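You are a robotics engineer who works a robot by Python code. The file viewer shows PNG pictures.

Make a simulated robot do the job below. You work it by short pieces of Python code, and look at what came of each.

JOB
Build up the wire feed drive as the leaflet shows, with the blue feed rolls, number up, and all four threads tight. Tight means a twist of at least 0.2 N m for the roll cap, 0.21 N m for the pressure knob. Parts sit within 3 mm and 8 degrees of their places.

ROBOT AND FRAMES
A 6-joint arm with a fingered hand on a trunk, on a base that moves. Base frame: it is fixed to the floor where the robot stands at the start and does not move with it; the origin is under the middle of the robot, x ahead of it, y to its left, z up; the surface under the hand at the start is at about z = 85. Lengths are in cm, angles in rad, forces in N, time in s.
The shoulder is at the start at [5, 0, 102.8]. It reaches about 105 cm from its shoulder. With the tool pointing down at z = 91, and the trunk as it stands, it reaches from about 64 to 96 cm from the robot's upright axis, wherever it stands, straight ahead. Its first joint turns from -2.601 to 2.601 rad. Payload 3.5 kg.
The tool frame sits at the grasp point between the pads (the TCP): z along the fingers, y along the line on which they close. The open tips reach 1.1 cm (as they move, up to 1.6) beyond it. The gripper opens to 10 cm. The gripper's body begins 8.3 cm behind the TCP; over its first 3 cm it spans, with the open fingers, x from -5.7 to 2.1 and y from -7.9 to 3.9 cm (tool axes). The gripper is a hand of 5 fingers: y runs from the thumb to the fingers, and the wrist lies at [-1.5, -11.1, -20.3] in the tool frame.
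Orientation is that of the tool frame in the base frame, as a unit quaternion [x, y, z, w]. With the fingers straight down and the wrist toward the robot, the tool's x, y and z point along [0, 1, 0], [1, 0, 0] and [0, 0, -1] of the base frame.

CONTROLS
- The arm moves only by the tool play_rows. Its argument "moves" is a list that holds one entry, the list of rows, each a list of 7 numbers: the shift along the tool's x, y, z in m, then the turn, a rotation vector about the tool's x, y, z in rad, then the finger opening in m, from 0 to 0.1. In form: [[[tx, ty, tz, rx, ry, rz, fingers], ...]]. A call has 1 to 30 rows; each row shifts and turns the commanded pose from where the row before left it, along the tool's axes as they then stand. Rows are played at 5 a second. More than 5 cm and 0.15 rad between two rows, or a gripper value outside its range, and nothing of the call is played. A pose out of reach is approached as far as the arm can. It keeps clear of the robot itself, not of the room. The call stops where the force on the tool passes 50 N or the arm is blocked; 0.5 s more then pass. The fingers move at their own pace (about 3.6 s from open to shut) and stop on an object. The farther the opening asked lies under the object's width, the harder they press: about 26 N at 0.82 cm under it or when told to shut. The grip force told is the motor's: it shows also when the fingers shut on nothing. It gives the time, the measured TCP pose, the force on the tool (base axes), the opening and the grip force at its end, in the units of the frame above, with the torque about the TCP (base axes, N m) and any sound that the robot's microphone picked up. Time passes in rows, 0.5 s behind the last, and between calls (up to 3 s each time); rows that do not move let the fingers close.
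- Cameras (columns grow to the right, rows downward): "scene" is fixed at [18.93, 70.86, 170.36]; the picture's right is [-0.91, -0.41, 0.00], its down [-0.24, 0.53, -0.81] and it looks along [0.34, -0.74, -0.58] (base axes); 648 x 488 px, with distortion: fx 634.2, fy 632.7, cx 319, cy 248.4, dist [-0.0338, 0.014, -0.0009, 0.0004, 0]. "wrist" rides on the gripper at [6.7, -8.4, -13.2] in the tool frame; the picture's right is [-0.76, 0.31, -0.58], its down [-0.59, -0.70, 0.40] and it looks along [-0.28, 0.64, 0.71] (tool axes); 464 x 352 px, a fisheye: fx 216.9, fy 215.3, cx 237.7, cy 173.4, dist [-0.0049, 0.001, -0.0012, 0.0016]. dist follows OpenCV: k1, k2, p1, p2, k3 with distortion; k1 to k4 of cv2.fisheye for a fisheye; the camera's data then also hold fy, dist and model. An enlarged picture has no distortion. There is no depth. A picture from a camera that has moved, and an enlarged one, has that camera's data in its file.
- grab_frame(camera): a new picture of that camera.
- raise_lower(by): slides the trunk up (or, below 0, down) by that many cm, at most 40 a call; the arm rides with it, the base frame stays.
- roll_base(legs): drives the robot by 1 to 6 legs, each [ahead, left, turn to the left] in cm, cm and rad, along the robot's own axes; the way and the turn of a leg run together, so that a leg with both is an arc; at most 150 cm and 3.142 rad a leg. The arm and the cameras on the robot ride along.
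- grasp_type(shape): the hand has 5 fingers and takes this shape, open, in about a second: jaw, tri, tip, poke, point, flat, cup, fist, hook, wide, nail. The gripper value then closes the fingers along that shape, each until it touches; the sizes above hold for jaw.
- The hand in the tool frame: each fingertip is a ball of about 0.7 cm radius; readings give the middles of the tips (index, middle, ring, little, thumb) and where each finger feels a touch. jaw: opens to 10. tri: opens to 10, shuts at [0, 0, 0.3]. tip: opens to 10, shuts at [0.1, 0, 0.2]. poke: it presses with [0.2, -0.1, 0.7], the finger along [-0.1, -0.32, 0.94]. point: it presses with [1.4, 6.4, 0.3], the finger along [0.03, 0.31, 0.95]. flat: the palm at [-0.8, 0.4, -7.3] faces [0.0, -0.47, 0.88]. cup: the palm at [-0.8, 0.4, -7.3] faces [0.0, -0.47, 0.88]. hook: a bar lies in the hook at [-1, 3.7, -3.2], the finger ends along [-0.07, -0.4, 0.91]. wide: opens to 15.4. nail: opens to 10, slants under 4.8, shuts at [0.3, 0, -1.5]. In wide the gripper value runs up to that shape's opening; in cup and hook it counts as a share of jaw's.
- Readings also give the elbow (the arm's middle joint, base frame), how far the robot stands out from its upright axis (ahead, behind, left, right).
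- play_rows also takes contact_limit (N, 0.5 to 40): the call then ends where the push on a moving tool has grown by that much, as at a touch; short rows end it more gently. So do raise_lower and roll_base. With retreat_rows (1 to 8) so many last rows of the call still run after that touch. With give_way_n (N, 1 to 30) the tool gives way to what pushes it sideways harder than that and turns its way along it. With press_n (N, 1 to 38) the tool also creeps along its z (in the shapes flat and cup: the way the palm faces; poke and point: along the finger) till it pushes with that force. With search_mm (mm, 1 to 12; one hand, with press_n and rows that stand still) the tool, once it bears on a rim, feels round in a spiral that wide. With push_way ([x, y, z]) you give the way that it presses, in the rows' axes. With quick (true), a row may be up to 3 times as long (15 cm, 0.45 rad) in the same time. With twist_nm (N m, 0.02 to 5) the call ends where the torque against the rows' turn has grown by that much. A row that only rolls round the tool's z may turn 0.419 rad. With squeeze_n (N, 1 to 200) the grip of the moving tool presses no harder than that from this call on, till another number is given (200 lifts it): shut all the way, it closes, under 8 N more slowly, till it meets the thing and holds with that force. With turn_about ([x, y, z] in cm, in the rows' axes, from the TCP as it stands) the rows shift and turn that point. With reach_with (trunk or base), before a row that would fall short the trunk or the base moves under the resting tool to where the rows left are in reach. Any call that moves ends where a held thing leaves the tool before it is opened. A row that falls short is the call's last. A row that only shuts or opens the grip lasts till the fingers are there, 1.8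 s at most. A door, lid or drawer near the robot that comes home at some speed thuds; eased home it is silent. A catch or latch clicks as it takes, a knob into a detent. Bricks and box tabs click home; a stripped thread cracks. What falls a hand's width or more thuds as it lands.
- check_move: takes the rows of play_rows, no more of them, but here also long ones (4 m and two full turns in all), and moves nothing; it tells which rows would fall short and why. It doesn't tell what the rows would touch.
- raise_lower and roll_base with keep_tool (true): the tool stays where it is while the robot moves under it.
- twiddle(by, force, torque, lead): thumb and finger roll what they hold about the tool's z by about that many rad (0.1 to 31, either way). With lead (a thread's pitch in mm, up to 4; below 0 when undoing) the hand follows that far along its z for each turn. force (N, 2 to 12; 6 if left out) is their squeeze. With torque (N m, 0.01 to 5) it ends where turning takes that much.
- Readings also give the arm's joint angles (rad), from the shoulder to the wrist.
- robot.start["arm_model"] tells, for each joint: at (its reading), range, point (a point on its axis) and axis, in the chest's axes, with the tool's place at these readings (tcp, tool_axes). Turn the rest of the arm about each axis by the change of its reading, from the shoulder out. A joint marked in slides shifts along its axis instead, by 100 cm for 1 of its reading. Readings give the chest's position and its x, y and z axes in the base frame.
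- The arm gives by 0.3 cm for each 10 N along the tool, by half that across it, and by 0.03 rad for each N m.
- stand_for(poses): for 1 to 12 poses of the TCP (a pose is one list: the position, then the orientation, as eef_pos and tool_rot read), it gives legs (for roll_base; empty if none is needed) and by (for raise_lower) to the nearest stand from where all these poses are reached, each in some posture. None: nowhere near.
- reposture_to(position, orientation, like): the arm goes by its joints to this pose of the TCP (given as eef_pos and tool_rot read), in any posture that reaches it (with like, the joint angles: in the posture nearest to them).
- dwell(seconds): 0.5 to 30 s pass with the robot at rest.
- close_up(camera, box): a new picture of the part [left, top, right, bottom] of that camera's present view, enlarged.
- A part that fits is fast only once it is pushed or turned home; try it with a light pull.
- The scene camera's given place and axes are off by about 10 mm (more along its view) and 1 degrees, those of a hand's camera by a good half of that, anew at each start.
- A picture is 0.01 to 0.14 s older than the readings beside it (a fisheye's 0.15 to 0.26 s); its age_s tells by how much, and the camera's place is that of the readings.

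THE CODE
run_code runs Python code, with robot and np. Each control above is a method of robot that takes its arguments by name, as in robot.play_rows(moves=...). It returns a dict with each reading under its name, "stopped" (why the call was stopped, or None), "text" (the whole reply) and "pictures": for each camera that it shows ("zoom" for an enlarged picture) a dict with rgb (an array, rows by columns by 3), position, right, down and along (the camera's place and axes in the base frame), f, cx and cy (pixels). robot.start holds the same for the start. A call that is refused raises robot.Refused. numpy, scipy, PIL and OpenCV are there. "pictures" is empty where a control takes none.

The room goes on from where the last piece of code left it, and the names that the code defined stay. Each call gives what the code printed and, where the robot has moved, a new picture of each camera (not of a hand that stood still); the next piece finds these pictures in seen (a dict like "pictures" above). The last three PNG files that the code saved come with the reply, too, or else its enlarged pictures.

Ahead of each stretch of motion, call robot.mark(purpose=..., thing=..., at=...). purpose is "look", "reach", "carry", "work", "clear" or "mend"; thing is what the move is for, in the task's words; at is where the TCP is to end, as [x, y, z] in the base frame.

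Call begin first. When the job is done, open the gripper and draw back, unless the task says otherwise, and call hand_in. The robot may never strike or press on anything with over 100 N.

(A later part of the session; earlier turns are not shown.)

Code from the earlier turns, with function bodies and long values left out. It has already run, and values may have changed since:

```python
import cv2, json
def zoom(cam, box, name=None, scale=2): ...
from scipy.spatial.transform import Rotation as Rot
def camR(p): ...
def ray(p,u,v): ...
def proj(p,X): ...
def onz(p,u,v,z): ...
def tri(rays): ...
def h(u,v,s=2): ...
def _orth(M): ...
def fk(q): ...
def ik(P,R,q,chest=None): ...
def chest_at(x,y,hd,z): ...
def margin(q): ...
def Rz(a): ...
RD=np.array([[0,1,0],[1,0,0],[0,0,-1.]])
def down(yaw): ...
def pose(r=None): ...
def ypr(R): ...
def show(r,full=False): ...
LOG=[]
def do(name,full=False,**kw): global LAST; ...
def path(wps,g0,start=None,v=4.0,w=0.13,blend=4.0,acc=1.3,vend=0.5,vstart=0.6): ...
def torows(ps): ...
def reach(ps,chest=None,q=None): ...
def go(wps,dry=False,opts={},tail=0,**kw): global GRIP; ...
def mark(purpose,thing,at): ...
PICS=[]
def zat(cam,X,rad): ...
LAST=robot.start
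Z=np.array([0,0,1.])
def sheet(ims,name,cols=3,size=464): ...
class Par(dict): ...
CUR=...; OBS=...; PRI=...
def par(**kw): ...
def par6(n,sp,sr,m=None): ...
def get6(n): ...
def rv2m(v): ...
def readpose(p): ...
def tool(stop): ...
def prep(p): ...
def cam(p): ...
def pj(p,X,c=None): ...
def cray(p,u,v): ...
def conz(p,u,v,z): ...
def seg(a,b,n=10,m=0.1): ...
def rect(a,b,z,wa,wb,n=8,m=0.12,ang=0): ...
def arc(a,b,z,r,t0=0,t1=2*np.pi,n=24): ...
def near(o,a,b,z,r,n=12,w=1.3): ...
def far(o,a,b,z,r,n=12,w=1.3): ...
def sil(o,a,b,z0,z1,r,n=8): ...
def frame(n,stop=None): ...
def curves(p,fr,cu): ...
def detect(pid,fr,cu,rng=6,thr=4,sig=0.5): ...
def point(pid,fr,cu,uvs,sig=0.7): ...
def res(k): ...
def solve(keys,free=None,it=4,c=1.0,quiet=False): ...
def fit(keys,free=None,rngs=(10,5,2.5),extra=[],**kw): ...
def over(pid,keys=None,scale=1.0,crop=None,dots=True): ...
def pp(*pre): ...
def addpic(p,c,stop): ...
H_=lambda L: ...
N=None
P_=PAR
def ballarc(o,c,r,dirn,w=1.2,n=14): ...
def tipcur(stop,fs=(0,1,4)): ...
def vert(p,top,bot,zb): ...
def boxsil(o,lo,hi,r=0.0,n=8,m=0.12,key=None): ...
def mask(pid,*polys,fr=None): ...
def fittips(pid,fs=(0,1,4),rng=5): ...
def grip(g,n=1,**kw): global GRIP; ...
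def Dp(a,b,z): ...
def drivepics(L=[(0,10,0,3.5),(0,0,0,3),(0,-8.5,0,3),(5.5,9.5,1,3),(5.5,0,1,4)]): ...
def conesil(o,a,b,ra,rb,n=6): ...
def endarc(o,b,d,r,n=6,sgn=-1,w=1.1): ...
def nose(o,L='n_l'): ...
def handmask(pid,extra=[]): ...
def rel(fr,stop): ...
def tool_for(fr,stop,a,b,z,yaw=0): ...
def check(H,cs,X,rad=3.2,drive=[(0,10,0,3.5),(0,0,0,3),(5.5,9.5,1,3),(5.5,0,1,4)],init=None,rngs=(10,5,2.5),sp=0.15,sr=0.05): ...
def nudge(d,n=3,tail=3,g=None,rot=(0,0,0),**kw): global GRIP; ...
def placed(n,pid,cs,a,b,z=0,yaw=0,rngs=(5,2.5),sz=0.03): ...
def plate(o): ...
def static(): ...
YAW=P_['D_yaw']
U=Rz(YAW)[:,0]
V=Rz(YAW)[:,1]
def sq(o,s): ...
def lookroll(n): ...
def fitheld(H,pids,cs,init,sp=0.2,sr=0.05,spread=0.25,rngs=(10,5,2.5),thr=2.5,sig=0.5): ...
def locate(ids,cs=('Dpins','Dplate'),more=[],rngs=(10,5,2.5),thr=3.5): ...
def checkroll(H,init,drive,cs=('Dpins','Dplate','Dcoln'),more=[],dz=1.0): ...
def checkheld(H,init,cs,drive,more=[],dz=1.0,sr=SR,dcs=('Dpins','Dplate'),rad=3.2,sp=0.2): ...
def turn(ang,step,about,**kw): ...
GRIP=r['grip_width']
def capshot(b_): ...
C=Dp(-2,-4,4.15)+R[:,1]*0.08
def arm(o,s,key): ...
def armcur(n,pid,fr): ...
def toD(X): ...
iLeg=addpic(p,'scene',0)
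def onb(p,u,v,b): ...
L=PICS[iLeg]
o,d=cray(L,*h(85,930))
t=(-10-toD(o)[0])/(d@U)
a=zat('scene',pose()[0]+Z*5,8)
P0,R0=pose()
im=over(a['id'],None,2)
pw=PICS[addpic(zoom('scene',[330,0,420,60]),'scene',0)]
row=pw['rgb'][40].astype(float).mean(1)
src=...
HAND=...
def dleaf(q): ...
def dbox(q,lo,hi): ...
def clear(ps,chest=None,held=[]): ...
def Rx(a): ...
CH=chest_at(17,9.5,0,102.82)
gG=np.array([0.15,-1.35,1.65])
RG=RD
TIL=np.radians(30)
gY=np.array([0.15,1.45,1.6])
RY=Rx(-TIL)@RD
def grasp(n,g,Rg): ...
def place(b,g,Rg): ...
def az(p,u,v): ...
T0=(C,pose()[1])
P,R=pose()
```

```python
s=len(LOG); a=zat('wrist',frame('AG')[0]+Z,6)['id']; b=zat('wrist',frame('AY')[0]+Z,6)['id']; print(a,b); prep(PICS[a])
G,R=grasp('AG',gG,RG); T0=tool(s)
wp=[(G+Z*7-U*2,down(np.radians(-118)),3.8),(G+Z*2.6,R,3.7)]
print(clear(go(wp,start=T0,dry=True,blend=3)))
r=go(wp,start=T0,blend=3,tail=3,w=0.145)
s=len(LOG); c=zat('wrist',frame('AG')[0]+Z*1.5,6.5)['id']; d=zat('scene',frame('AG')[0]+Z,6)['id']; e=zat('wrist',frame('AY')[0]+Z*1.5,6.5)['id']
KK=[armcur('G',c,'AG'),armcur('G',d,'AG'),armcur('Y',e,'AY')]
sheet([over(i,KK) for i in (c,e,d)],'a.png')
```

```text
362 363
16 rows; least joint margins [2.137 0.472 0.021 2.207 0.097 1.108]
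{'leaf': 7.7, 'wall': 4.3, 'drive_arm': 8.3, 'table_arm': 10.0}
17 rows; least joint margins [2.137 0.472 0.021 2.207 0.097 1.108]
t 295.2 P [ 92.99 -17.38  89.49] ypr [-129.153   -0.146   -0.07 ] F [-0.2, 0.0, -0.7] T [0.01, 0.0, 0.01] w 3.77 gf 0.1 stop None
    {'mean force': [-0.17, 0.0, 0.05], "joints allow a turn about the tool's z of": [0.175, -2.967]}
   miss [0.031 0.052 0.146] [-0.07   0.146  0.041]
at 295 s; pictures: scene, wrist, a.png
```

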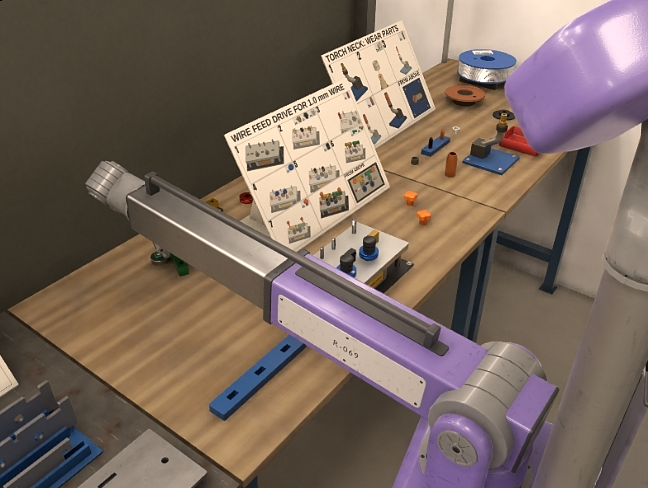

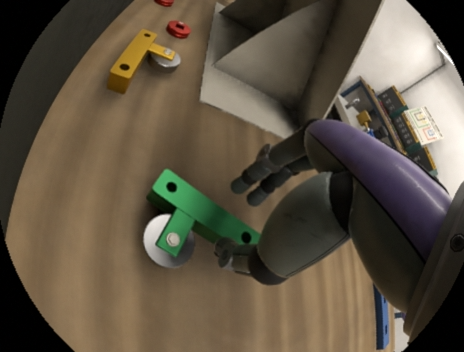

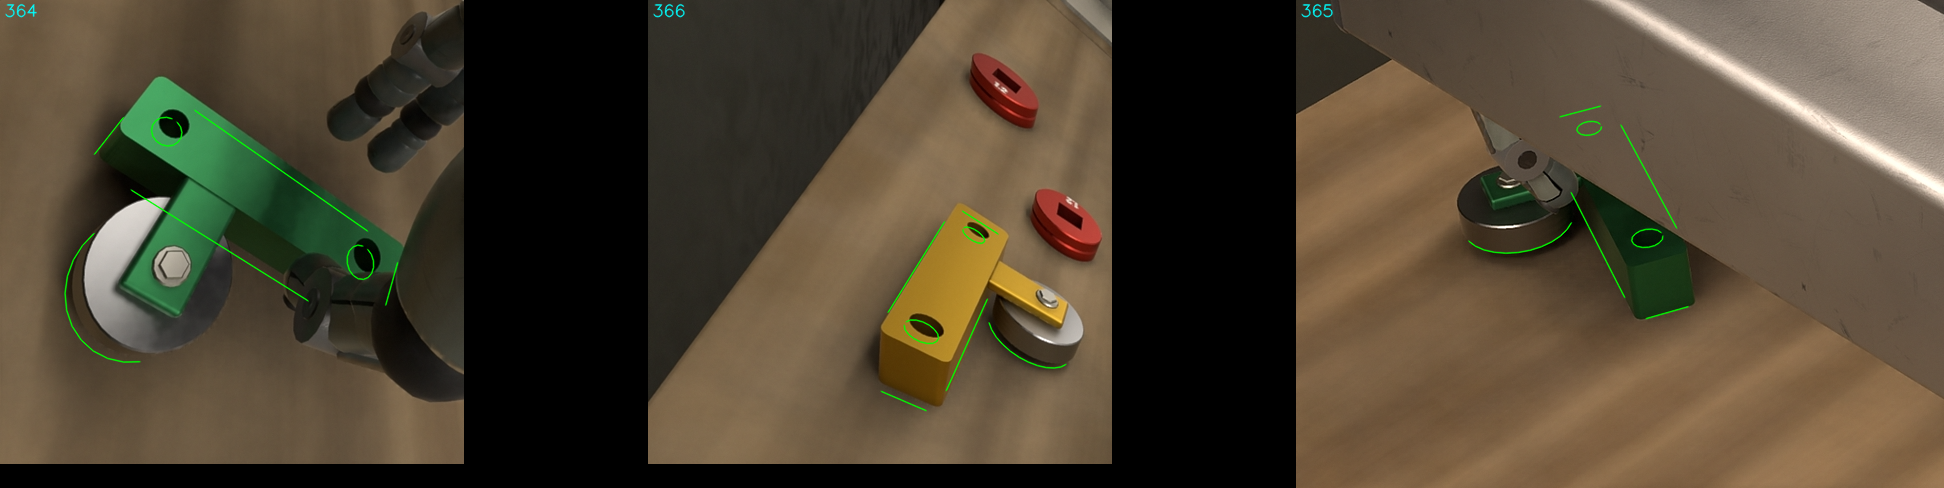

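```python
handmask(364,[(np.array([0.4,-2.6,-6.5]),1.7)])
par6(f'p{s}',0.2,0.003,[0,0,-0.25,0,0,0])
fit([KK[0],KK[2]],free=[f'p{s}_'],rngs=(10,6,3),thr=2.5); print(s,get6(f'p{s}'),R.T@(tool(s)[0]-G),ypr(tool(s)[1]))
I0=[over(364),over(366)]
T0=tool(s); assert np.linalg.norm((T0[0]-G)[:2])<0.4
r=go([(G,R,3.3,0.7)],start=T0,vstart=0.4,vend=0.2,opts=dict(contact_limit=4)); print(r['fingertips'])
assert not r['stopped']
r=grip(0,squeeze_n=16); print(r['fingertips'])
s=len(LOG); c=zat('wrist',frame('AG')[0]+Z*1.5,6.5)['id']; handmask(c,[(np.array([0.4,-2.6,-6.5]),1.7)])
par6('H32',0.2,0.05,np.r_[-gG,0,0,0]); cu=armcur('G',c,'@H32')[2]
fitheld('H32',(c,),(cu,),np.r_[-gG,0,0,0]); print(s,cu,get6('H32'))
sheet(I0+[over(c)],'a.png')
```

```text
133 obs, median 0.14 px, under 1 px 0.95
78 [ 0.138  0.147 -0.265 -0.002 -0.001  0.001] [-0.218  0.055 -2.548] [-129.122   -0.187    0.134]
4 rows; least joint margins [2.339 0.752 0.023 2.25  0.098 1.088]
t 296.6 P [ 93.07 -17.61  86.83] ypr [-129.261   -0.146   -0.069] F [-0.5, -0.1, 0.4] T [0.01, -0.01, 0.01] w 3.3 gf 0.0 stop None
    {"joints allow a turn about the tool's z of": [0.175, -3.142]}
   miss [ 0.111 -0.178  0.086] [-0.07   0.146 -0.067]
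[[0.89, 2.39, 0.38], [-0.94, 2.27, 0.39], [-2.41, -1.64, -4.11], [-3.3, -1.58, -4.9], [0.04, -2.44, 0.26]]
t 298.2 P [ 93.06 -17.59  86.85] ypr [-129.153   -0.146   -0.07 ] F [0.4, 0.5, -1.2] T [-0.05, -0.01, -0.02] w 1.61 gf 15.7 stop None
    {'mean force': [-0.16, 0.11, -0.2], 'touch': [[0.76, 0.94, 0.4], [-0.96, 1.01, 0.27], None, None, [0.03, -1.22, 0.35]], "joints allow a turn about the tool's z of": [0.175, -3.142]}
[[0.86, 1.46, 0.33], [-0.86, 1.51, 0.34], [-2.25, -1.71, -4.67], [-3.06, -1.7, -5.61], [0.02, -1.67, 0.29]]
44 obs, median 0.15 px, under 1 px 0.95
80 armG-11 [-0.124  1.305 -1.748 -0.025  0.002 -0.009]
at 298 s; pictures: scene, wrist, a.png
```

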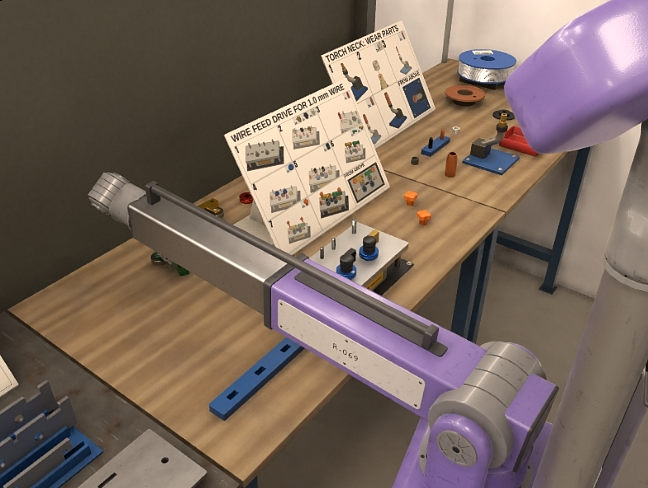

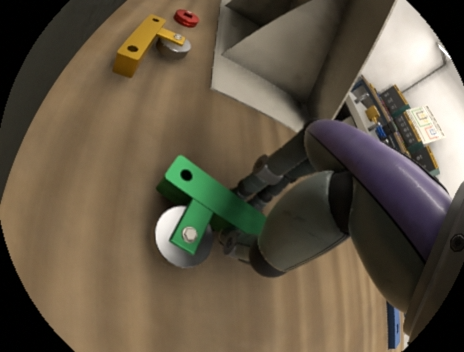

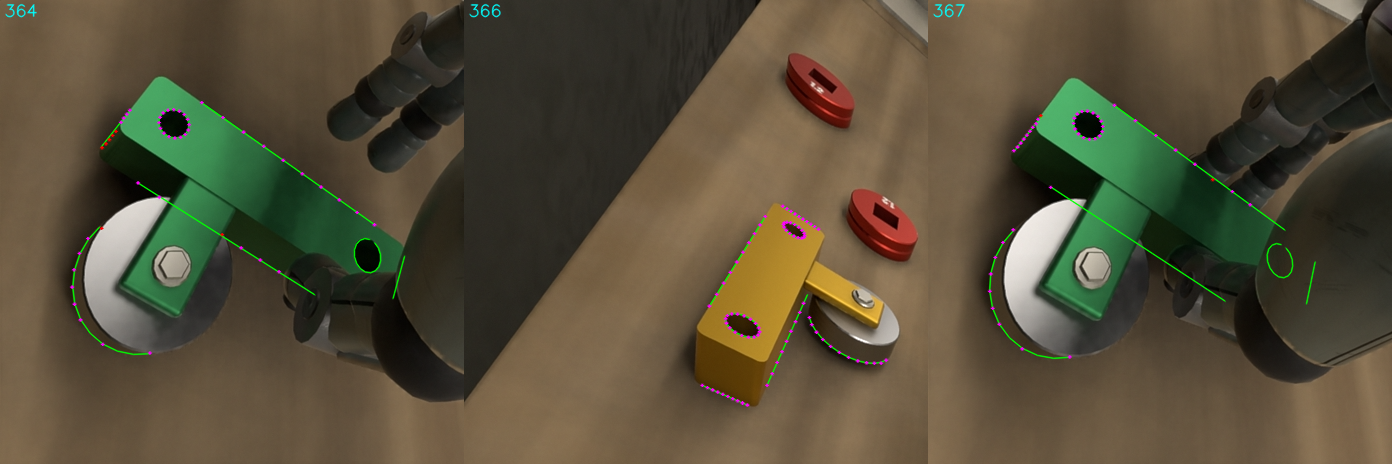

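```python
T0=(G,R); R2=down(YAW+0.009); E=Dp(5.5,-5.75,4.1)-R2@RD.T@np.array([-0.124,1.305,-1.7])
mark('carry','green pressure arm',E-Z*4.1)
wp=[(G+Z*2,R,0,1.0),(Dp(29,14,3),down(np.radians(-112)),0),(Dp(15,3,8.5),down(np.radians(-50)),0),(E+Z*2.7,R2,0),(E,R2,0)]
HELD=[((5,0,0.5),1.8),((-2.5,0,0.5),1.8),((3,-3.5,0.5),2.2)]
print(clear(go(wp,start=T0,dry=True,blend=4,vstart=0.3),held=HELD))
r=go(wp,start=T0,blend=4,vstart=0.3,tail=3,v=3.5); print(r['fingertips'])
s=len(LOG); DG=[(5.5,9.5,1,3),(5.5,2,1,3),(-2,4,1.5,3),(-6,0,0,3),(-5,-13,0,3),(-5,13,0,3),(5.5,-2,1.5,2.5)]; ids=drivepics(DG)
X=Dp(5.5,-5.75,5); c=zat('wrist',X,6.5)['id']; d=zat('scene',X,5)['id']; print(ids,c,d)
KK=[(i,'D',cc) for i in ids for cc in ('Dpins','Dplate')]+[(i,'@H32','armG-11') for i in (c,d)]
sheet([over(i,KK) for i in ids[:2]+ids[4:]+[c]],'a.png'); sheet([over(d,KK)],'b.png')
```

```text
21 rows; least joint margins [1.559 0.492 0.023 2.207 0.109 1.088]
{'leaf': 2.2, 'wall': 4.3, 'drive_arm': 6.8, 'table_arm': 7.4}
24 rows; least joint margins [1.559 0.492 0.023 2.208 0.109 1.088]
t 303.7 P [ 60.49 -33.84  97.47] ypr [-12.662   0.018   0.161] F [-0.7, -0.3, -3.1] T [-0.05, 0.0, 0.03] w 1.49 gf 15.6 stop None
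    {'mean force': [0.05, -0.07, -2.85], 'touch': [[0.94, 1.05, 0.43], [-0.79, 0.95, 0.27], None, None, [0.09, -1.16, 0.27]], "joints allow a turn about the tool's z of": [2.269, -0.349]}
   miss [ 0.171 -0.148  0.082] [ 0.161 -0.017 -0.363]
[[0.86, 1.46, 0.33], [-0.87, 1.4, 0.28], [-2.28, -1.93, -5.49], [-3.18, -1.63, -6.32], [0.07, -1.66, 0.25]]
[368, 369, 370, 371, 372, 373] 374 375
at 304 s; pictures: scene, wrist, a.png, b.png
```

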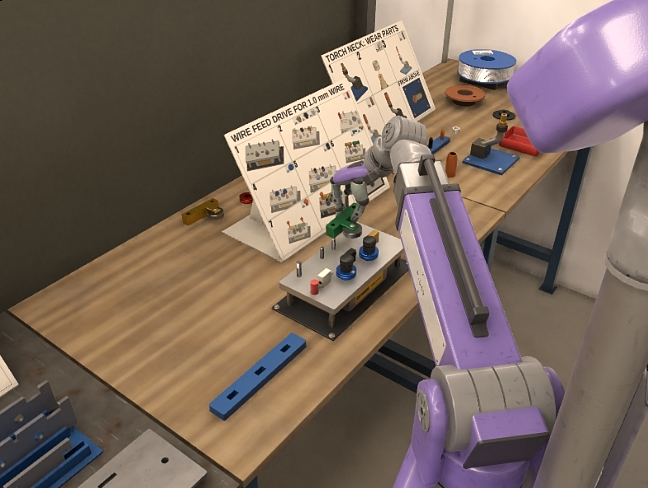

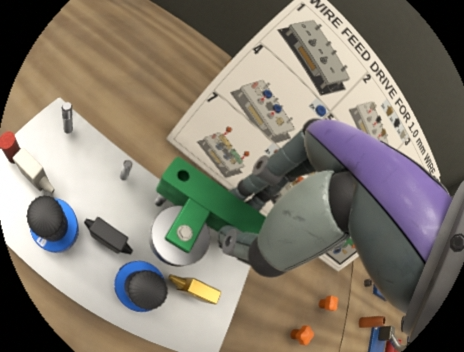

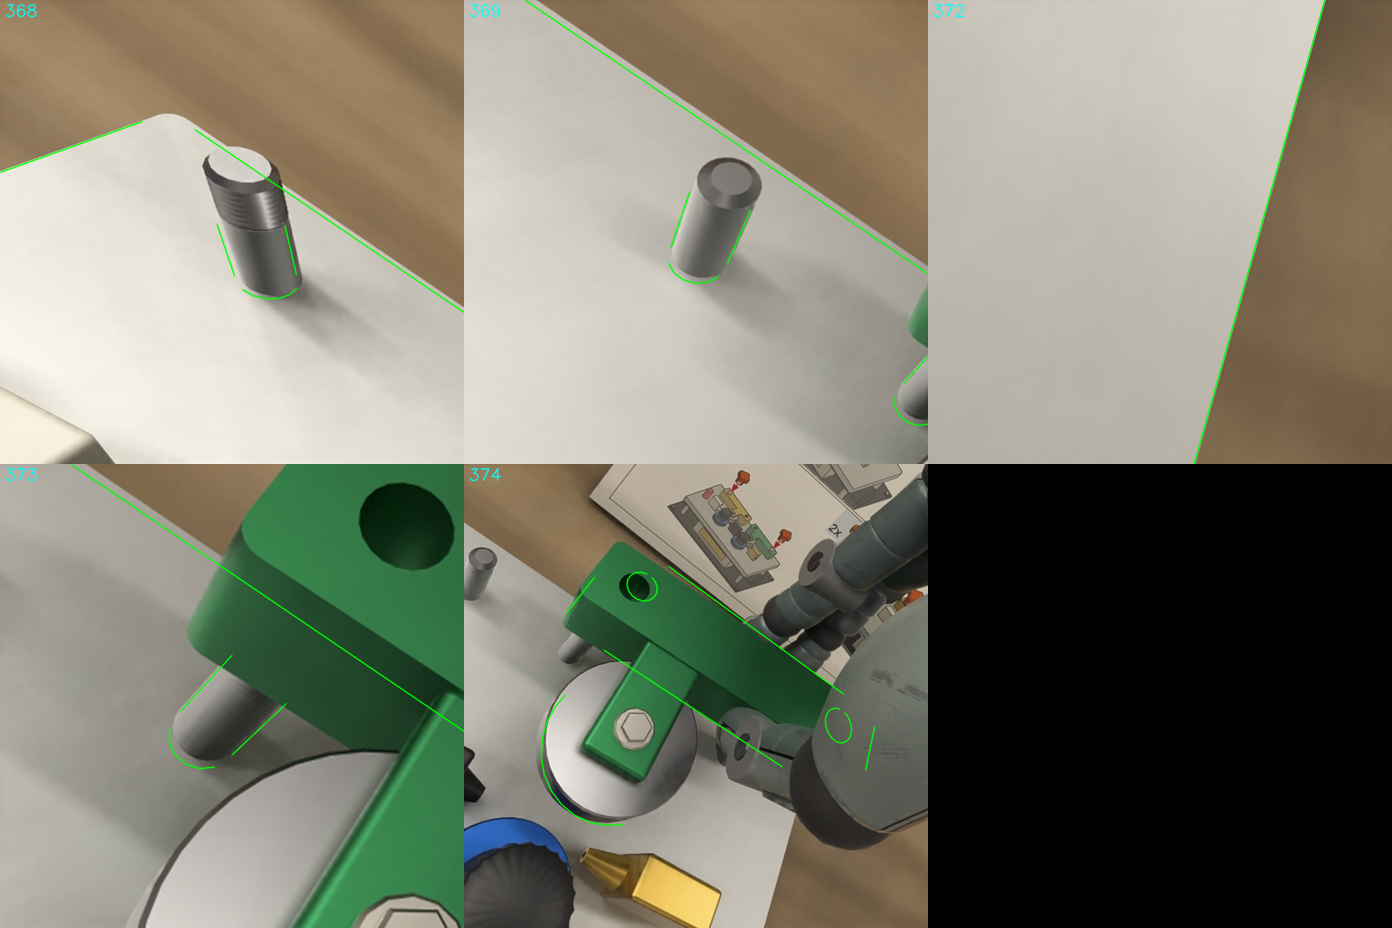

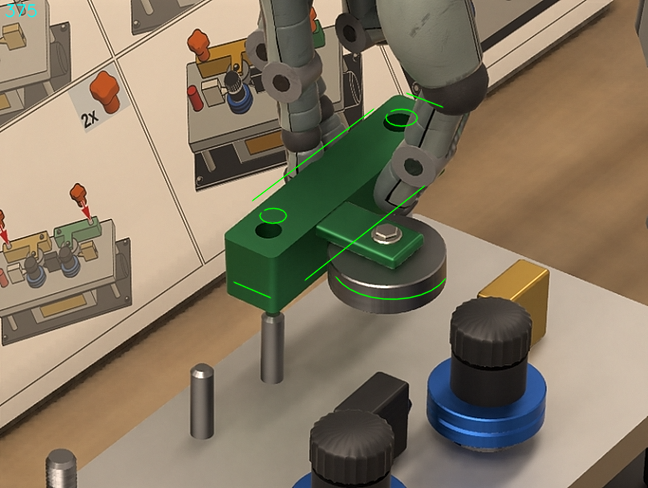

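```python
s=len(LOG)
mask(373,[(185,175),(250,0),(464,0),(464,464),(180,464),(350,285)]); mask(369,[(440,250),(464,250),(464,350),(440,350)])
locate([368,369,371,372,373])
handmask(374,[(np.array([0.4,-2.6,-6.5]),1.7)]); handmask(375)
CUR['Gh']=lambda o:[np.array([[0,3.75,P_['a_h']]]),np.array([[0,-3.75,P_['a_h']]])]
par6('H33',0.3,0.15,get6('H32'))
point(374,'@H33','Gh',[(635-464,587-464),N]); point(375,'@H33','Gh',[(268,230),(398,121)])
solve([(374,'@H33','Gh'),(375,'@H33','Gh')],free=['H33']); OBS.pop((374,'@H33','Gh')); OBS.pop((375,'@H33','Gh'))
fit([(374,'@H33','armG-11'),(375,'@H33','armG-11')],free=['H33'],rngs=(8,5,3,2),thr=2.5); print(s,get6('H33'),rel('@H33',s))
sheet([over(374),over(375)],'a.png')
```

```text
103 obs, median 0.15 px, under 1 px 0.96
   tool 81 [ 60.271 -33.901  97.549] [-12.592  -0.018   0.275] off prior [-0.17  -0.027  0.03   0.001 -0.001  0.001]
6 obs, median 0.22 px, under 1 px 1.00
99 obs, median 0.26 px, under 1 px 0.81
81 [ 0.095  1.288 -2.1   -0.082 -0.012 -0.019] (array([ 5.726, -5.97 ,  3.867]), array([-0.842, -0.805, -4.434]))
at 304 s; pictures: a.png
```

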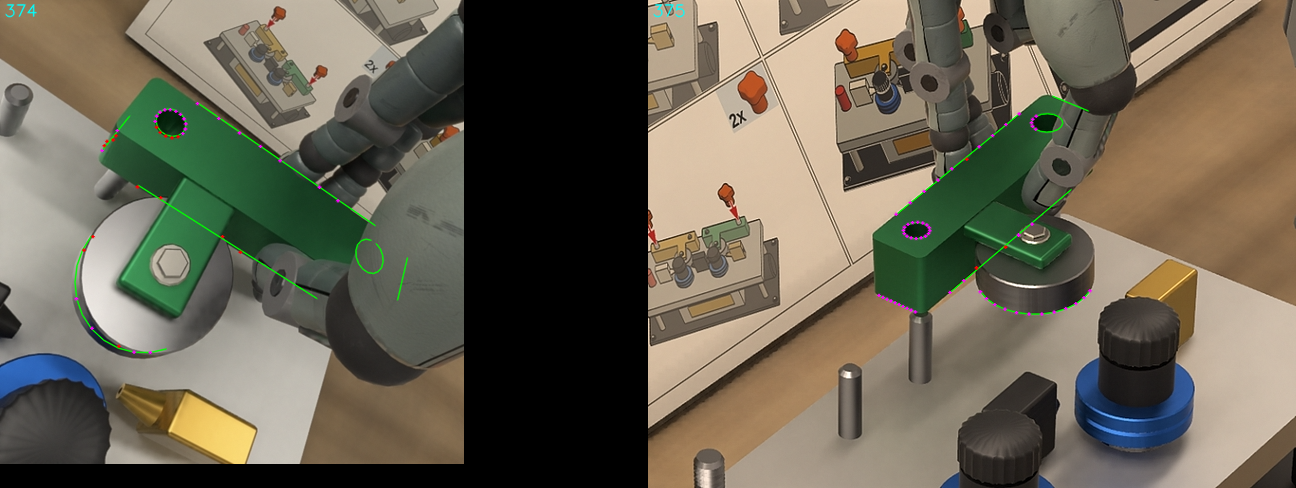

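```python
par(a_wr=(0.5,0.1),a_wz=(2.45,0.2),a_z1=(1.8,0.1),a_rt=(1.95,0.1),a_ra=(-3.44,0.1))
def armtop(o,s):
    H=P_['a_h']; lo,hi=sorted((-s*P_['a_e0'],s*P_['a_e1'])); w=P_['a_w']/2
    return [arc(P_['a_ra'],-s*1.75,P_['a_z1'],P_['a_rt'],0.7,2*np.pi-0.7,24),arc(P_['a_ra'],-s*1.75,P_['a_wz'],P_['a_wr'],n=14),seg((-w,hi,H),(w,hi,H),6,0.2)]
CUR['topG']=lambda o:armtop(o,-1); CUR['topY']=lambda o:armtop(o,1)
fit([(364,'AG','topG'),(354,'AG','topG'),(355,'AY','topY'),(366,'AY','topY')],free=['a_wr','a_wz','a_z1','a_rt'],rngs=(5,3,2))
KA=[k for k in OBS if k[1] in('AG','AY')]; fit(KA,free=['a_','AG','AY','p78_'],rngs=(2,2),thr=2.5); pp('a_','p78')
e1=zat('wrist',Dp(5.5,-2.7,5),2.8)['id']; e2=zat('wrist',Dp(2,-4,5.2),2.8)['id']; e3=zat('scene',Dp(4.5,-5,5),3)['id']
for i in (e1,e2,e3): handmask(i)
par6('H33',0.3,0.15,[-0.1,1.38,-1.82,-0.085,-0.012,-0.019])
keys=[(i,'@H33',c) for i in (374,375,e1,e2,e3) for c in ('armG-11','topG')]
fit(keys[:4],free=['H33'],rngs=(4,3,2),thr=2.5); print(get6('H33'))
fit(keys,free=['H33'],rngs=(4,3,2),thr=2.5); print(s,get6('H33'),rel('@H33',s))
sheet([over(e1),over(e2),over(e3,None,1.7,(190,90,462,362))],'a.png')
```

```text
164 obs, median 0.22 px, under 1 px 0.85
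460 obs, median 0.09 px, under 1 px 0.94
460 obs, median 0.10 px, under 1 px 0.93
a_w=2.207  a_h=2.348  a_e0=4.955  a_e1=5.152  a_r0=0.439  a_r1=0.541  a_rr=1.988  a_z0=0.625  a_z1=1.799  a_ra=-3.439  p78_0=0.157  p78_1=0.148  p78_2=-0.242(0.019)  p78_3=-0.001  p78_4=-0.001  p78_5=0.000  a_wr=0.504  a_wz=2.426  a_rt=1.949
140 obs, median 0.43 px, under 1 px 0.71
[-0.023  1.285 -1.931 -0.088 -0.024 -0.022]
330 obs, median 0.53 px, under 1 px 0.71
81 [ 0.083  1.3   -2.077 -0.082 -0.022 -0.013] (array([ 5.714, -5.958,  3.89 ]), array([-0.497, -1.316, -4.39 ]))
at 304 s; pictures: a.png
```

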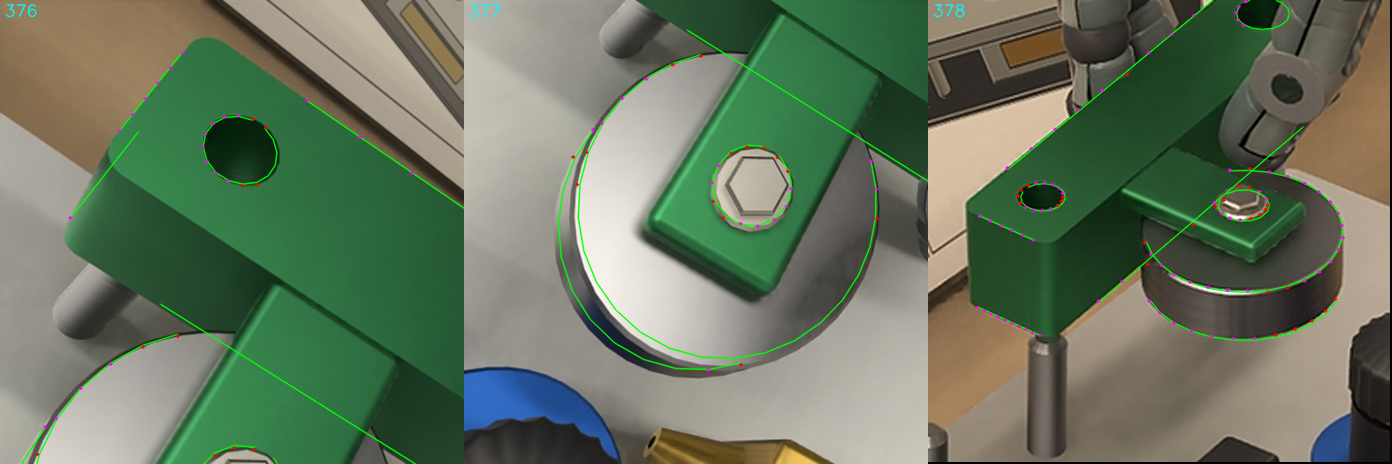

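```python
par6('H33',0.3,0.15,[-0.15,1.42,-1.75,-0.085,-0.02,-0.019])
wk=[k for k in keys if PICS[k[0]]['cam']=='wrist']
fit(wk[:2],free=['H33'],rngs=(4,3,2),thr=2.5); fit(wk,free=['H33'],rngs=(4,3,2),thr=2.5); print(get6('H33'),rel('@H33',s))
ids=drivepics([(0,0,1.5,2.7),(0,-8.2,1.5,2.7),(-2,-4,2,2.7),(0,-13,0,3)]); print(ids)
CUR['rollo']=lambda o:CUR['roll'](o)[4:]
LK=[(i,'D',c) for i in (368,369,371,372,373,ids[3]) for c in ('Dpins','Dplate')]+[(ids[0],'Pbk','gtop'),(ids[1],'Pbr','guide'),(ids[1],'Pbr','nose'),(ids[2],'PC2','cap')]
CUR['gtop']=lambda o:boxsil(o,(-P_['g_w']/2,-P_['g_l']/2,0),(P_['g_w']/2,P_['g_l']/2,P_['g_h']),P_['g_r'],key=(-1,1,1))[2:4]
for i in range(3): PRI[f'p81_{i}']=(PRI[f'p81_{i}'][0],0.2)
fit(LK,free=['p81_'],rngs=(5,3,2)); print(get6('p81'),rel('@H33',s))
fit(LK+keys,free=['p81_','H33'],rngs=(4,3,2),thr=2.5); print(get6('p81'),get6('H33'),rel('@H33',s))
sheet([over(e1),over(e2),over(e3,None,1.7,(190,90,462,362)),over(ids[1]),over(ids[2]),over(369)],'a.png')
```

```text
86 obs, median 0.20 px, under 1 px 0.88
173 obs, median 0.22 px, under 1 px 0.85
[-0.056  1.3   -1.93  -0.081 -0.013 -0.021] (array([ 5.575, -5.959,  4.037]), array([-0.959, -0.883, -4.333]))
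[379, 380, 381, 382]
226 obs, median 0.40 px, under 1 px 0.85
[-0.079  0.001 -0.043  0.002  0.003  0.   ] (array([ 5.608, -5.955,  4.015]), array([-0.944, -0.592, -4.296]))
572 obs, median 0.35 px, under 1 px 0.79
[-0.065  0.005 -0.044  0.002  0.006 -0.   ] [ 0.047  1.298 -2.052 -0.081 -0.021 -0.017] (array([ 5.718, -5.95 ,  3.89 ]), array([-0.724, -0.893, -4.351]))
at 304 s; pictures: a.png
```

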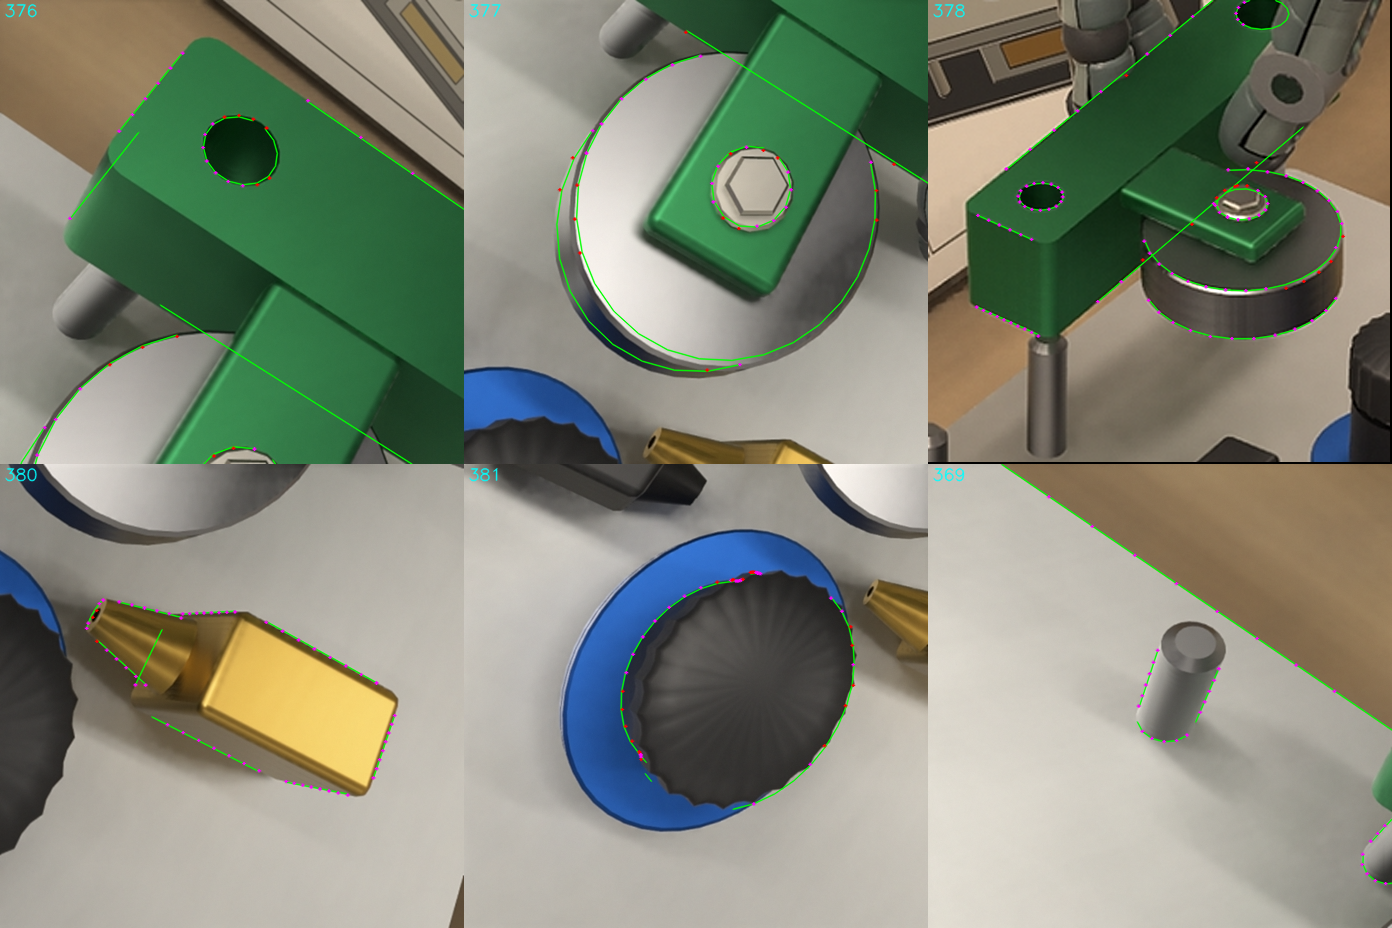

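```python
par6('H33',0.3,0.15,[-0.06,1.3,-1.93,-0.081,-0.013,-0.02])
A=tool_for('@H33',81,5.5,-5.75,3.8)
r=go([(*A,0,0.7)],start=tool(81),vstart=0.3,vend=0.3,tail=3,opts=dict(squeeze_n=20)); print(r['fingertips'])
def checkarm(H,init,n,drive,zs,sp=0.15,scene=True,more=[]):
    s=len(LOG); ids=drivepics(drive); par6(H,sp,0.05,init); prep(PICS[ids[0]])
    Pt,Rt=tool(s); Po,Ro=frame('@'+H,s); sg=1 if n=='Y' else -1
    ex=[(Rt.T@(Po+Ro@np.array(c)-Pt),r_) for c,r_ in [((0,b,1.2),1.85) for b in (-4,-2,0,2,4)]+[((-3.44,-sg*1.75,1.2),2.25)]]+[(np.array([0.4,-2.6,-6.5]),1.7)]
    for i in ids: handmask(i,ex)
    locate(ids,more=more)
    Po,Ro=frame('@'+H,s)
    ws=[zat('wrist',Po+Ro@np.array(c),r_)['id'] for c,r_ in zs]; sc=zat('scene',Po+Z,4)['id']
    for i in ws+[sc]: handmask(i,[(np.array([0.4,-2.6,-6.5]),1.7)])
    wk=[k for i in ws for k in (armcur(n,i,'@'+H),(i,'@'+H,'top'+n))]; sk=[armcur(n,sc,'@'+H),(sc,'@'+H,'top'+n)]
    fit(wk[:2],free=[H+'_'],rngs=(8,5,3,2),thr=2.5); fit(wk,free=[H+'_'],rngs=(5,3,2),thr=2.5); print(s,'wrist only',get6(H),*rel('@'+H,s)); w=get6(H)
    ims=[over(i) for i in ws[1:3]]+[over(sc,sk+[(sc,'D','Dpins')],1.5,(170,90,478,398))]
    if scene:
        par6(H+'s',np.array([0.3,0.3,0.001]),0.01,w); fit([(k[0],'@'+H+'s',k[2]) for k in sk],free=[H+'s_'],rngs=(6,3,2),thr=2.5); print('  scene at that height',*rel('@'+H+'s',s))
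    sheet(ims,'a.png'); return s
ZG=[((0,0,1.2),6.5),((0,3,1.2),2.8),((-3.44,1.75,1.3),2.8)]; DG=[(5.5,9.5,1,3),(5.5,2,1,3),(-6,0,0,3),(-3,-13,0,3),(5.5,-2,1,2.5)]
s=checkarm('H34',[-0.1,1.3,-1.87,-0.083,-0.013,-0.02],'G',DG,ZG)
```

```text
7 rows; least joint margins [1.539 0.55  0.049 2.36  0.561 2.244]
t 305.2 P [ 60.4  -33.66  97.1 ] ypr [-11.516   0.456   4.516] F [0.1, 0.3, -2.7] T [-0.06, -0.02, 0.01] w 1.37 gf 19.8 stop None
    {'mean force': [-0.29, -0.42, -2.58], 'touch': [[0.81, 0.87, 0.38], [-1.02, 1.02, 0.32], None, None, [-0.11, -1.29, 0.31]], "joints allow a turn about the tool's z of": [2.269, -0.349]}
   miss [ 0.135  0.17  -0.106] [-0.181 -0.257  0.124]
[[0.8, 1.42, 0.47], [-0.99, 1.44, 0.34], [-2.28, -1.93, -5.49], [-3.18, -1.63, -6.32], [-0.1, -1.69, 0.32]]
87 obs, median 0.09 px, under 1 px 0.93
   tool 82 [ 60.319 -33.765  97.114] [-11.396   0.345   4.627] off prior [-0.064 -0.068  0.005  0.002 -0.002  0.001]
86 obs, median 0.19 px, under 1 px 0.90
172 obs, median 0.23 px, under 1 px 0.85
82 wrist only [-0.131  1.178 -1.917 -0.081 -0.013  0.006] [ 5.477 -5.8    3.711] [ 1.728 -0.396  0.001]
97 obs, median 0.11 px, under 1 px 0.93
  scene at that height [ 5.472 -5.789  3.712] [ 1.812 -0.329  0.002]
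at 305 s; pictures: scene, wrist, a.png
```

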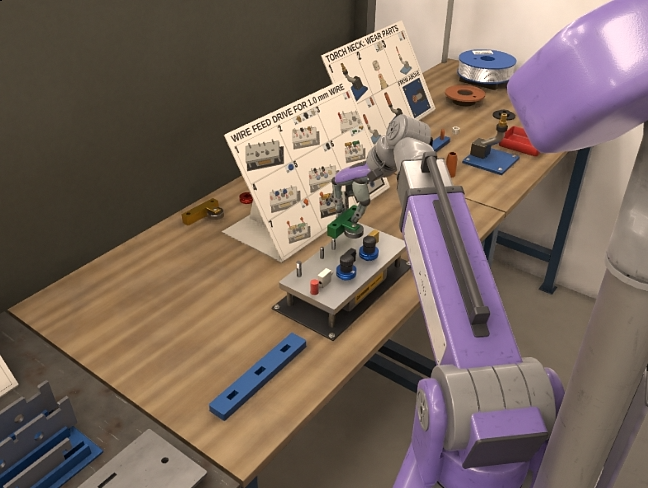

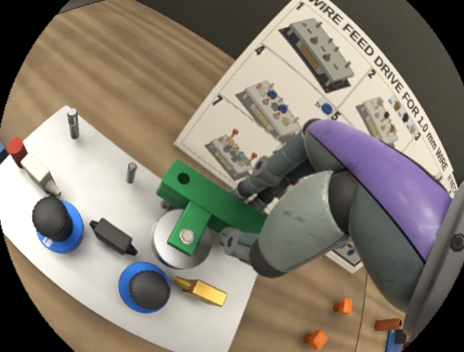

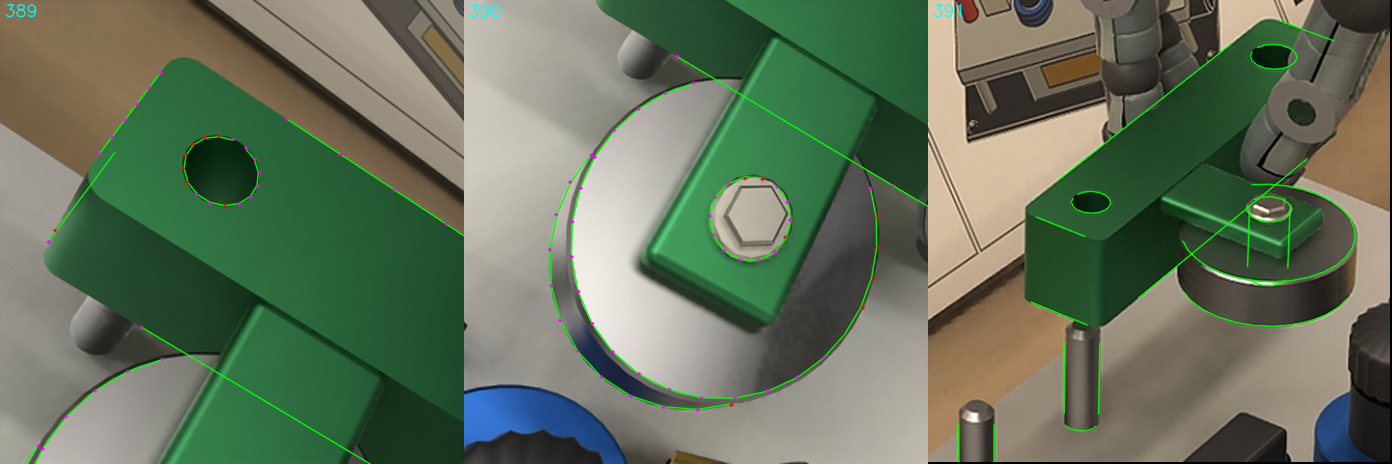

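```python
A=tool_for('@H34',82,5.5,-5.75,3.6); B=tool_for('@H34',82,5.5,-5.75,-0.15)
mark('carry','green pressure arm',B[0])
r=go([(*A,0,0.4),(*B,0,0.22)],start=tool(82),vstart=0.3,vend=0.15,blend=0.08,opts=dict(contact_limit=3.5),tail=3); print(r['fingertips'])
s=checkarm('H35',get6('H34'),'G',DG[:4],ZG)
```

```text
23 rows; least joint margins [1.538 0.566 0.048 2.353 0.566 2.237]
t 310.0 P [ 60.38 -33.79  93.28] ypr [-13.129   0.913   4.382] F [-0.2, 0.1, -1.5] T [-0.05, 0.0, -0.01] w 1.37 gf 20.1 stop None
    {'mean force': [0.4, 0.27, -1.3], 'touch': [[0.82, 0.96, 0.35], [-0.97, 0.99, 0.33], None, None, [-0.08, -1.3, 0.36]], "joints allow a turn about the tool's z of": [2.443, -0.349]}
   miss [ 0.055 -0.071  0.028] [-0.197  0.222 -0.001]
[[0.8, 1.42, 0.47], [-0.99, 1.44, 0.34], [-2.28, -1.93, -5.49], [-3.18, -1.63, -6.32], [-0.1, -1.69, 0.32]]
78 obs, median 0.08 px, under 1 px 0.95
   tool 83 [ 60.279 -33.756  93.405] [-13.13    0.939   4.606] off prior [-0.04   0.051  0.025  0.003 -0.     0.   ]
81 obs, median 0.25 px, under 1 px 0.81
160 obs, median 0.26 px, under 1 px 0.86
83 wrist only [-0.135  1.174 -1.907 -0.083 -0.018  0.009] [ 5.453 -5.801  0.013] [ 0.141 -0.069 -0.142]
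80 obs, median 0.15 px, under 1 px 0.88
  scene at that height [ 5.447 -5.781  0.014] [ 0.151  0.074 -0.124]
at 310 s; pictures: scene, wrist, a.png
```

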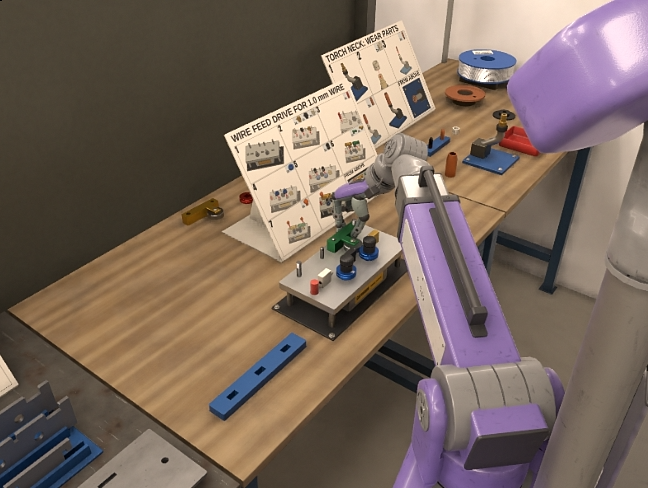

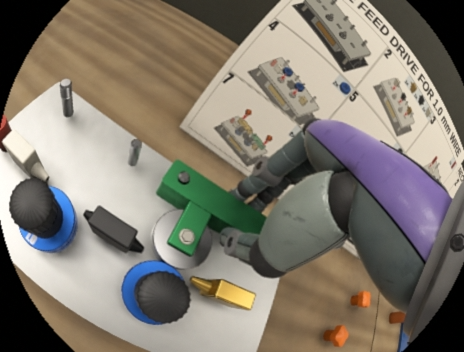

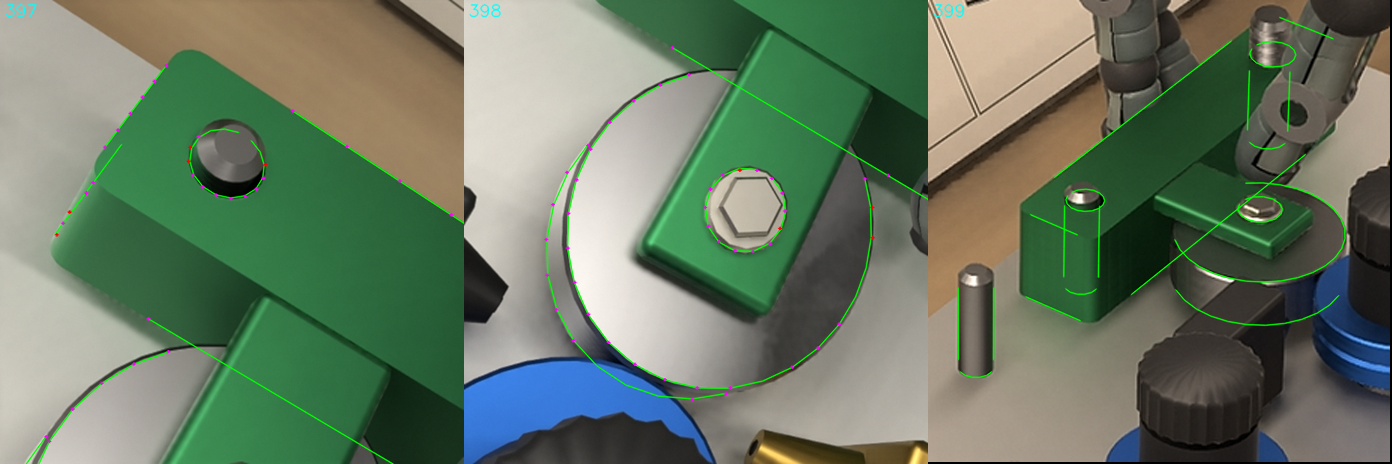

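```python
T0=tool(83); gY=np.array([0.12,1.35,1.65]); G,R=grasp('AY',gY,RY); Rd=frame('D')[1]
wp=[(T0[0]+Z*2.5,T0[1],3.4,1.5),(T0[0]+Z*6+U*1,T0[1],3.6),(Dp(17,7,8),down(YAW),3.7),(Dp(29,12,5),Rd@Rx(-0.35)@RD,3.7),(Dp(43,8,0),R,3.7),(G+Z*2.6+V*1.3,R,3.7)]
GRIP_=GRIP; ps=go(wp,start=T0,dry=True,blend=4); print(clear(ps))
assert reach(ps)[0].min()>0.005 and clear(ps)['leaf']>2
mark('clear','green pressure arm',T0[0]+Z*6)
r=grip(3.3)
mark('reach','yellow pressure arm',G)
r=go(wp,start=T0,blend=4,tail=3,v=3.5)
s=len(LOG); c=zat('wrist',frame('AY')[0]+Z*1.2,6.5)['id']; d=zat('scene',frame('AY')[0]+Z*10,18)['id']
KK=[armcur('Y',c,'AY'),(c,'AY','topY')]
sheet([over(c,KK),over(d)],'a.png')
```

```text
18 rows; least joint margins [1.544 0.518 0.034 2.369 0.562 2.239]
{'leaf': 3.2, 'wall': 0.6, 'drive_arm': 2.1, 'table_arm': 9.5}
t 311.6 P [ 60.35 -33.74  93.23] ypr [-13.121   1.092   4.524] F [-0.9, 0.6, -0.2] T [-0.02, -0.01, 0.01] w 3.26 gf 0.0 stop None
    {'mean force': [0.18, -0.21, 0.19], "joints allow a turn about the tool's z of": [2.443, -0.349]}
23 rows; least joint margins [1.544 0.518 0.034 2.369 0.563 2.239]
t 316.5 P [100.9  -34.03  89.19] ypr [-16.477  -0.342 -29.75 ] F [-0.6, -0.3, -0.3] T [0.01, -0.03, 0.04] w 3.51 gf 0.0 stop None
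    {'mean force': [0.17, 0.01, -0.44], "joints allow a turn about the tool's z of": [1.047, -0.524]}
   miss [ 0.138  0.069 -0.154] [ 0.142 -0.399  0.107]
at 316 s; pictures: scene, wrist, a.png
```

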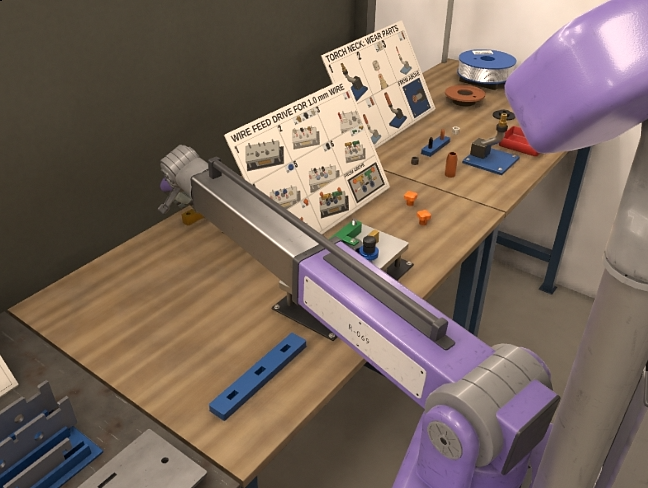

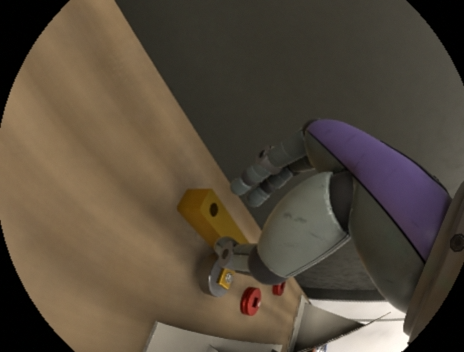

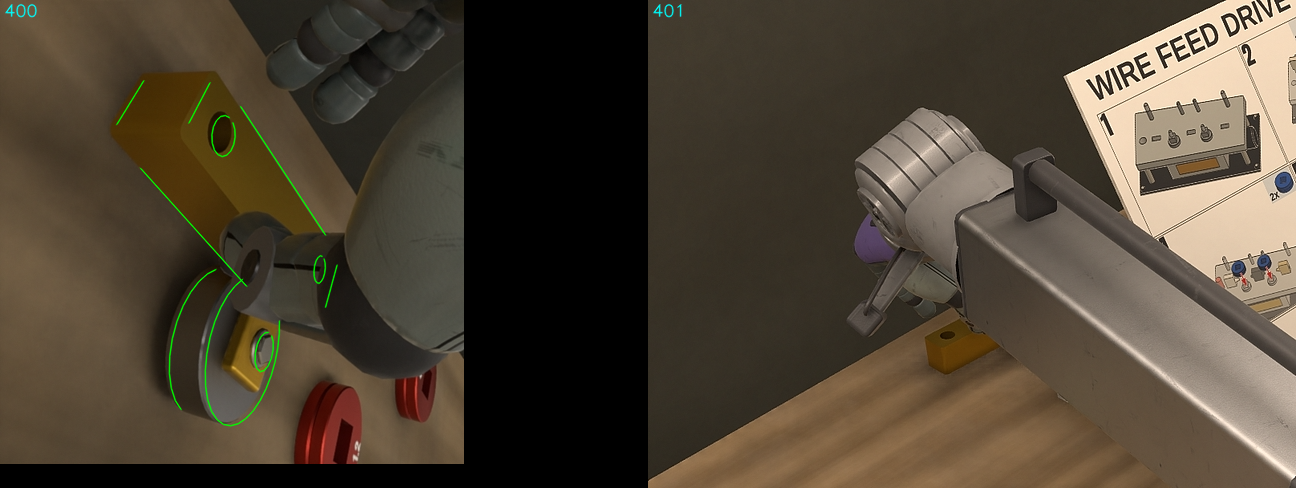

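```python
handmask(400,[(np.array([0.4,-2.6,-6.5]),1.7)]); par6(f'p{s}',0.15,0.003)
fit(KK,free=[f'p{s}_'],rngs=(10,6,3,2),thr=2); print(s,get6(f'p{s}'),frame('AY')[1].T@(tool(s)[0]-G),ypr(tool(s)[1]))
I0=[over(400)]
T0=tool(s); assert np.linalg.norm(T0[0]-(G+Z*2.6+V*1.3))<0.6
r=go([(G,R,3.3,0.6)],start=T0,vstart=0.4,vend=0.2,opts=dict(contact_limit=4)); print(r['fingertips'])
if not r['stopped']:
    r=grip(0,squeeze_n=20); print(r['fingertips'])
s=len(LOG); c=zat('wrist',frame('AY')[0]+Z*1.2,6.5)['id']; handmask(c,[(np.array([0.4,-2.6,-6.5]),1.7)])
ini=np.r_[Rx(TIL)@(-gY),TIL,0,0]; par6('H36',0.2,0.05,ini); cu=armcur('Y',c,'@H36')[2]
fitheld('H36',(c,),(cu,'topY'),ini,thr=2,sr=0.03); print(s,cu,ini,get6('H36'))
sheet(I0+[over(c)],'a.png')
```

```text
80 obs, median 0.08 px, under 1 px 0.96
85 [-0.07  -0.095  0.085 -0.    -0.001  0.001] [-0.039  1.457  2.567] [-16.51   -0.235 -29.71 ]
6 rows; least joint margins [2.119 0.775 0.034 2.463 1.092 2.806]
t 318.6 P [100.64 -35.43  86.75] ypr [-16.529   0.118 -29.996] F [-0.2, -0.5, 0.2] T [0.02, -0.02, -0.02] w 3.3 gf 0.1 stop None
    {"joints allow a turn about the tool's z of": [1.047, -0.524]}
   miss [ 0.166 -0.063  0.006] [0.037 0.112 0.054]
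[[0.91, 2.33, 0.41], [-0.87, 2.27, 0.43], [-2.28, -1.55, -4.12], [-3.24, -1.57, -4.87], [-0.04, -2.54, 0.34]]
t 320.4 P [100.65 -35.43  86.74] ypr [-16.529   0.118 -29.996] F [0.3, -0.1, 0.3] T [-0.01, 0.0, -0.04] w 1.38 gf 20.7 stop None
    {'mean force': [0.13, -0.03, 0.13], 'touch': [[0.87, 0.85, 0.44], [-0.91, 0.86, 0.27], None, None, [-0.04, -1.28, 0.32]], "joints allow a turn about the tool's z of": [1.047, -0.524]}
[[0.86, 1.31, 0.25], [-0.83, 1.39, 0.29], [-2.34, -1.87, -4.84], [-3.06, -1.64, -5.68], [-0.04, -1.79, 0.31]]
81 obs, median 0.15 px, under 1 px 0.93
87 armY-11 [-0.12  -0.344 -2.104  0.524  0.     0.   ] [-0.124 -0.244 -2.126  0.526 -0.001  0.015]
at 320 s; pictures: scene, wrist, a.png
```

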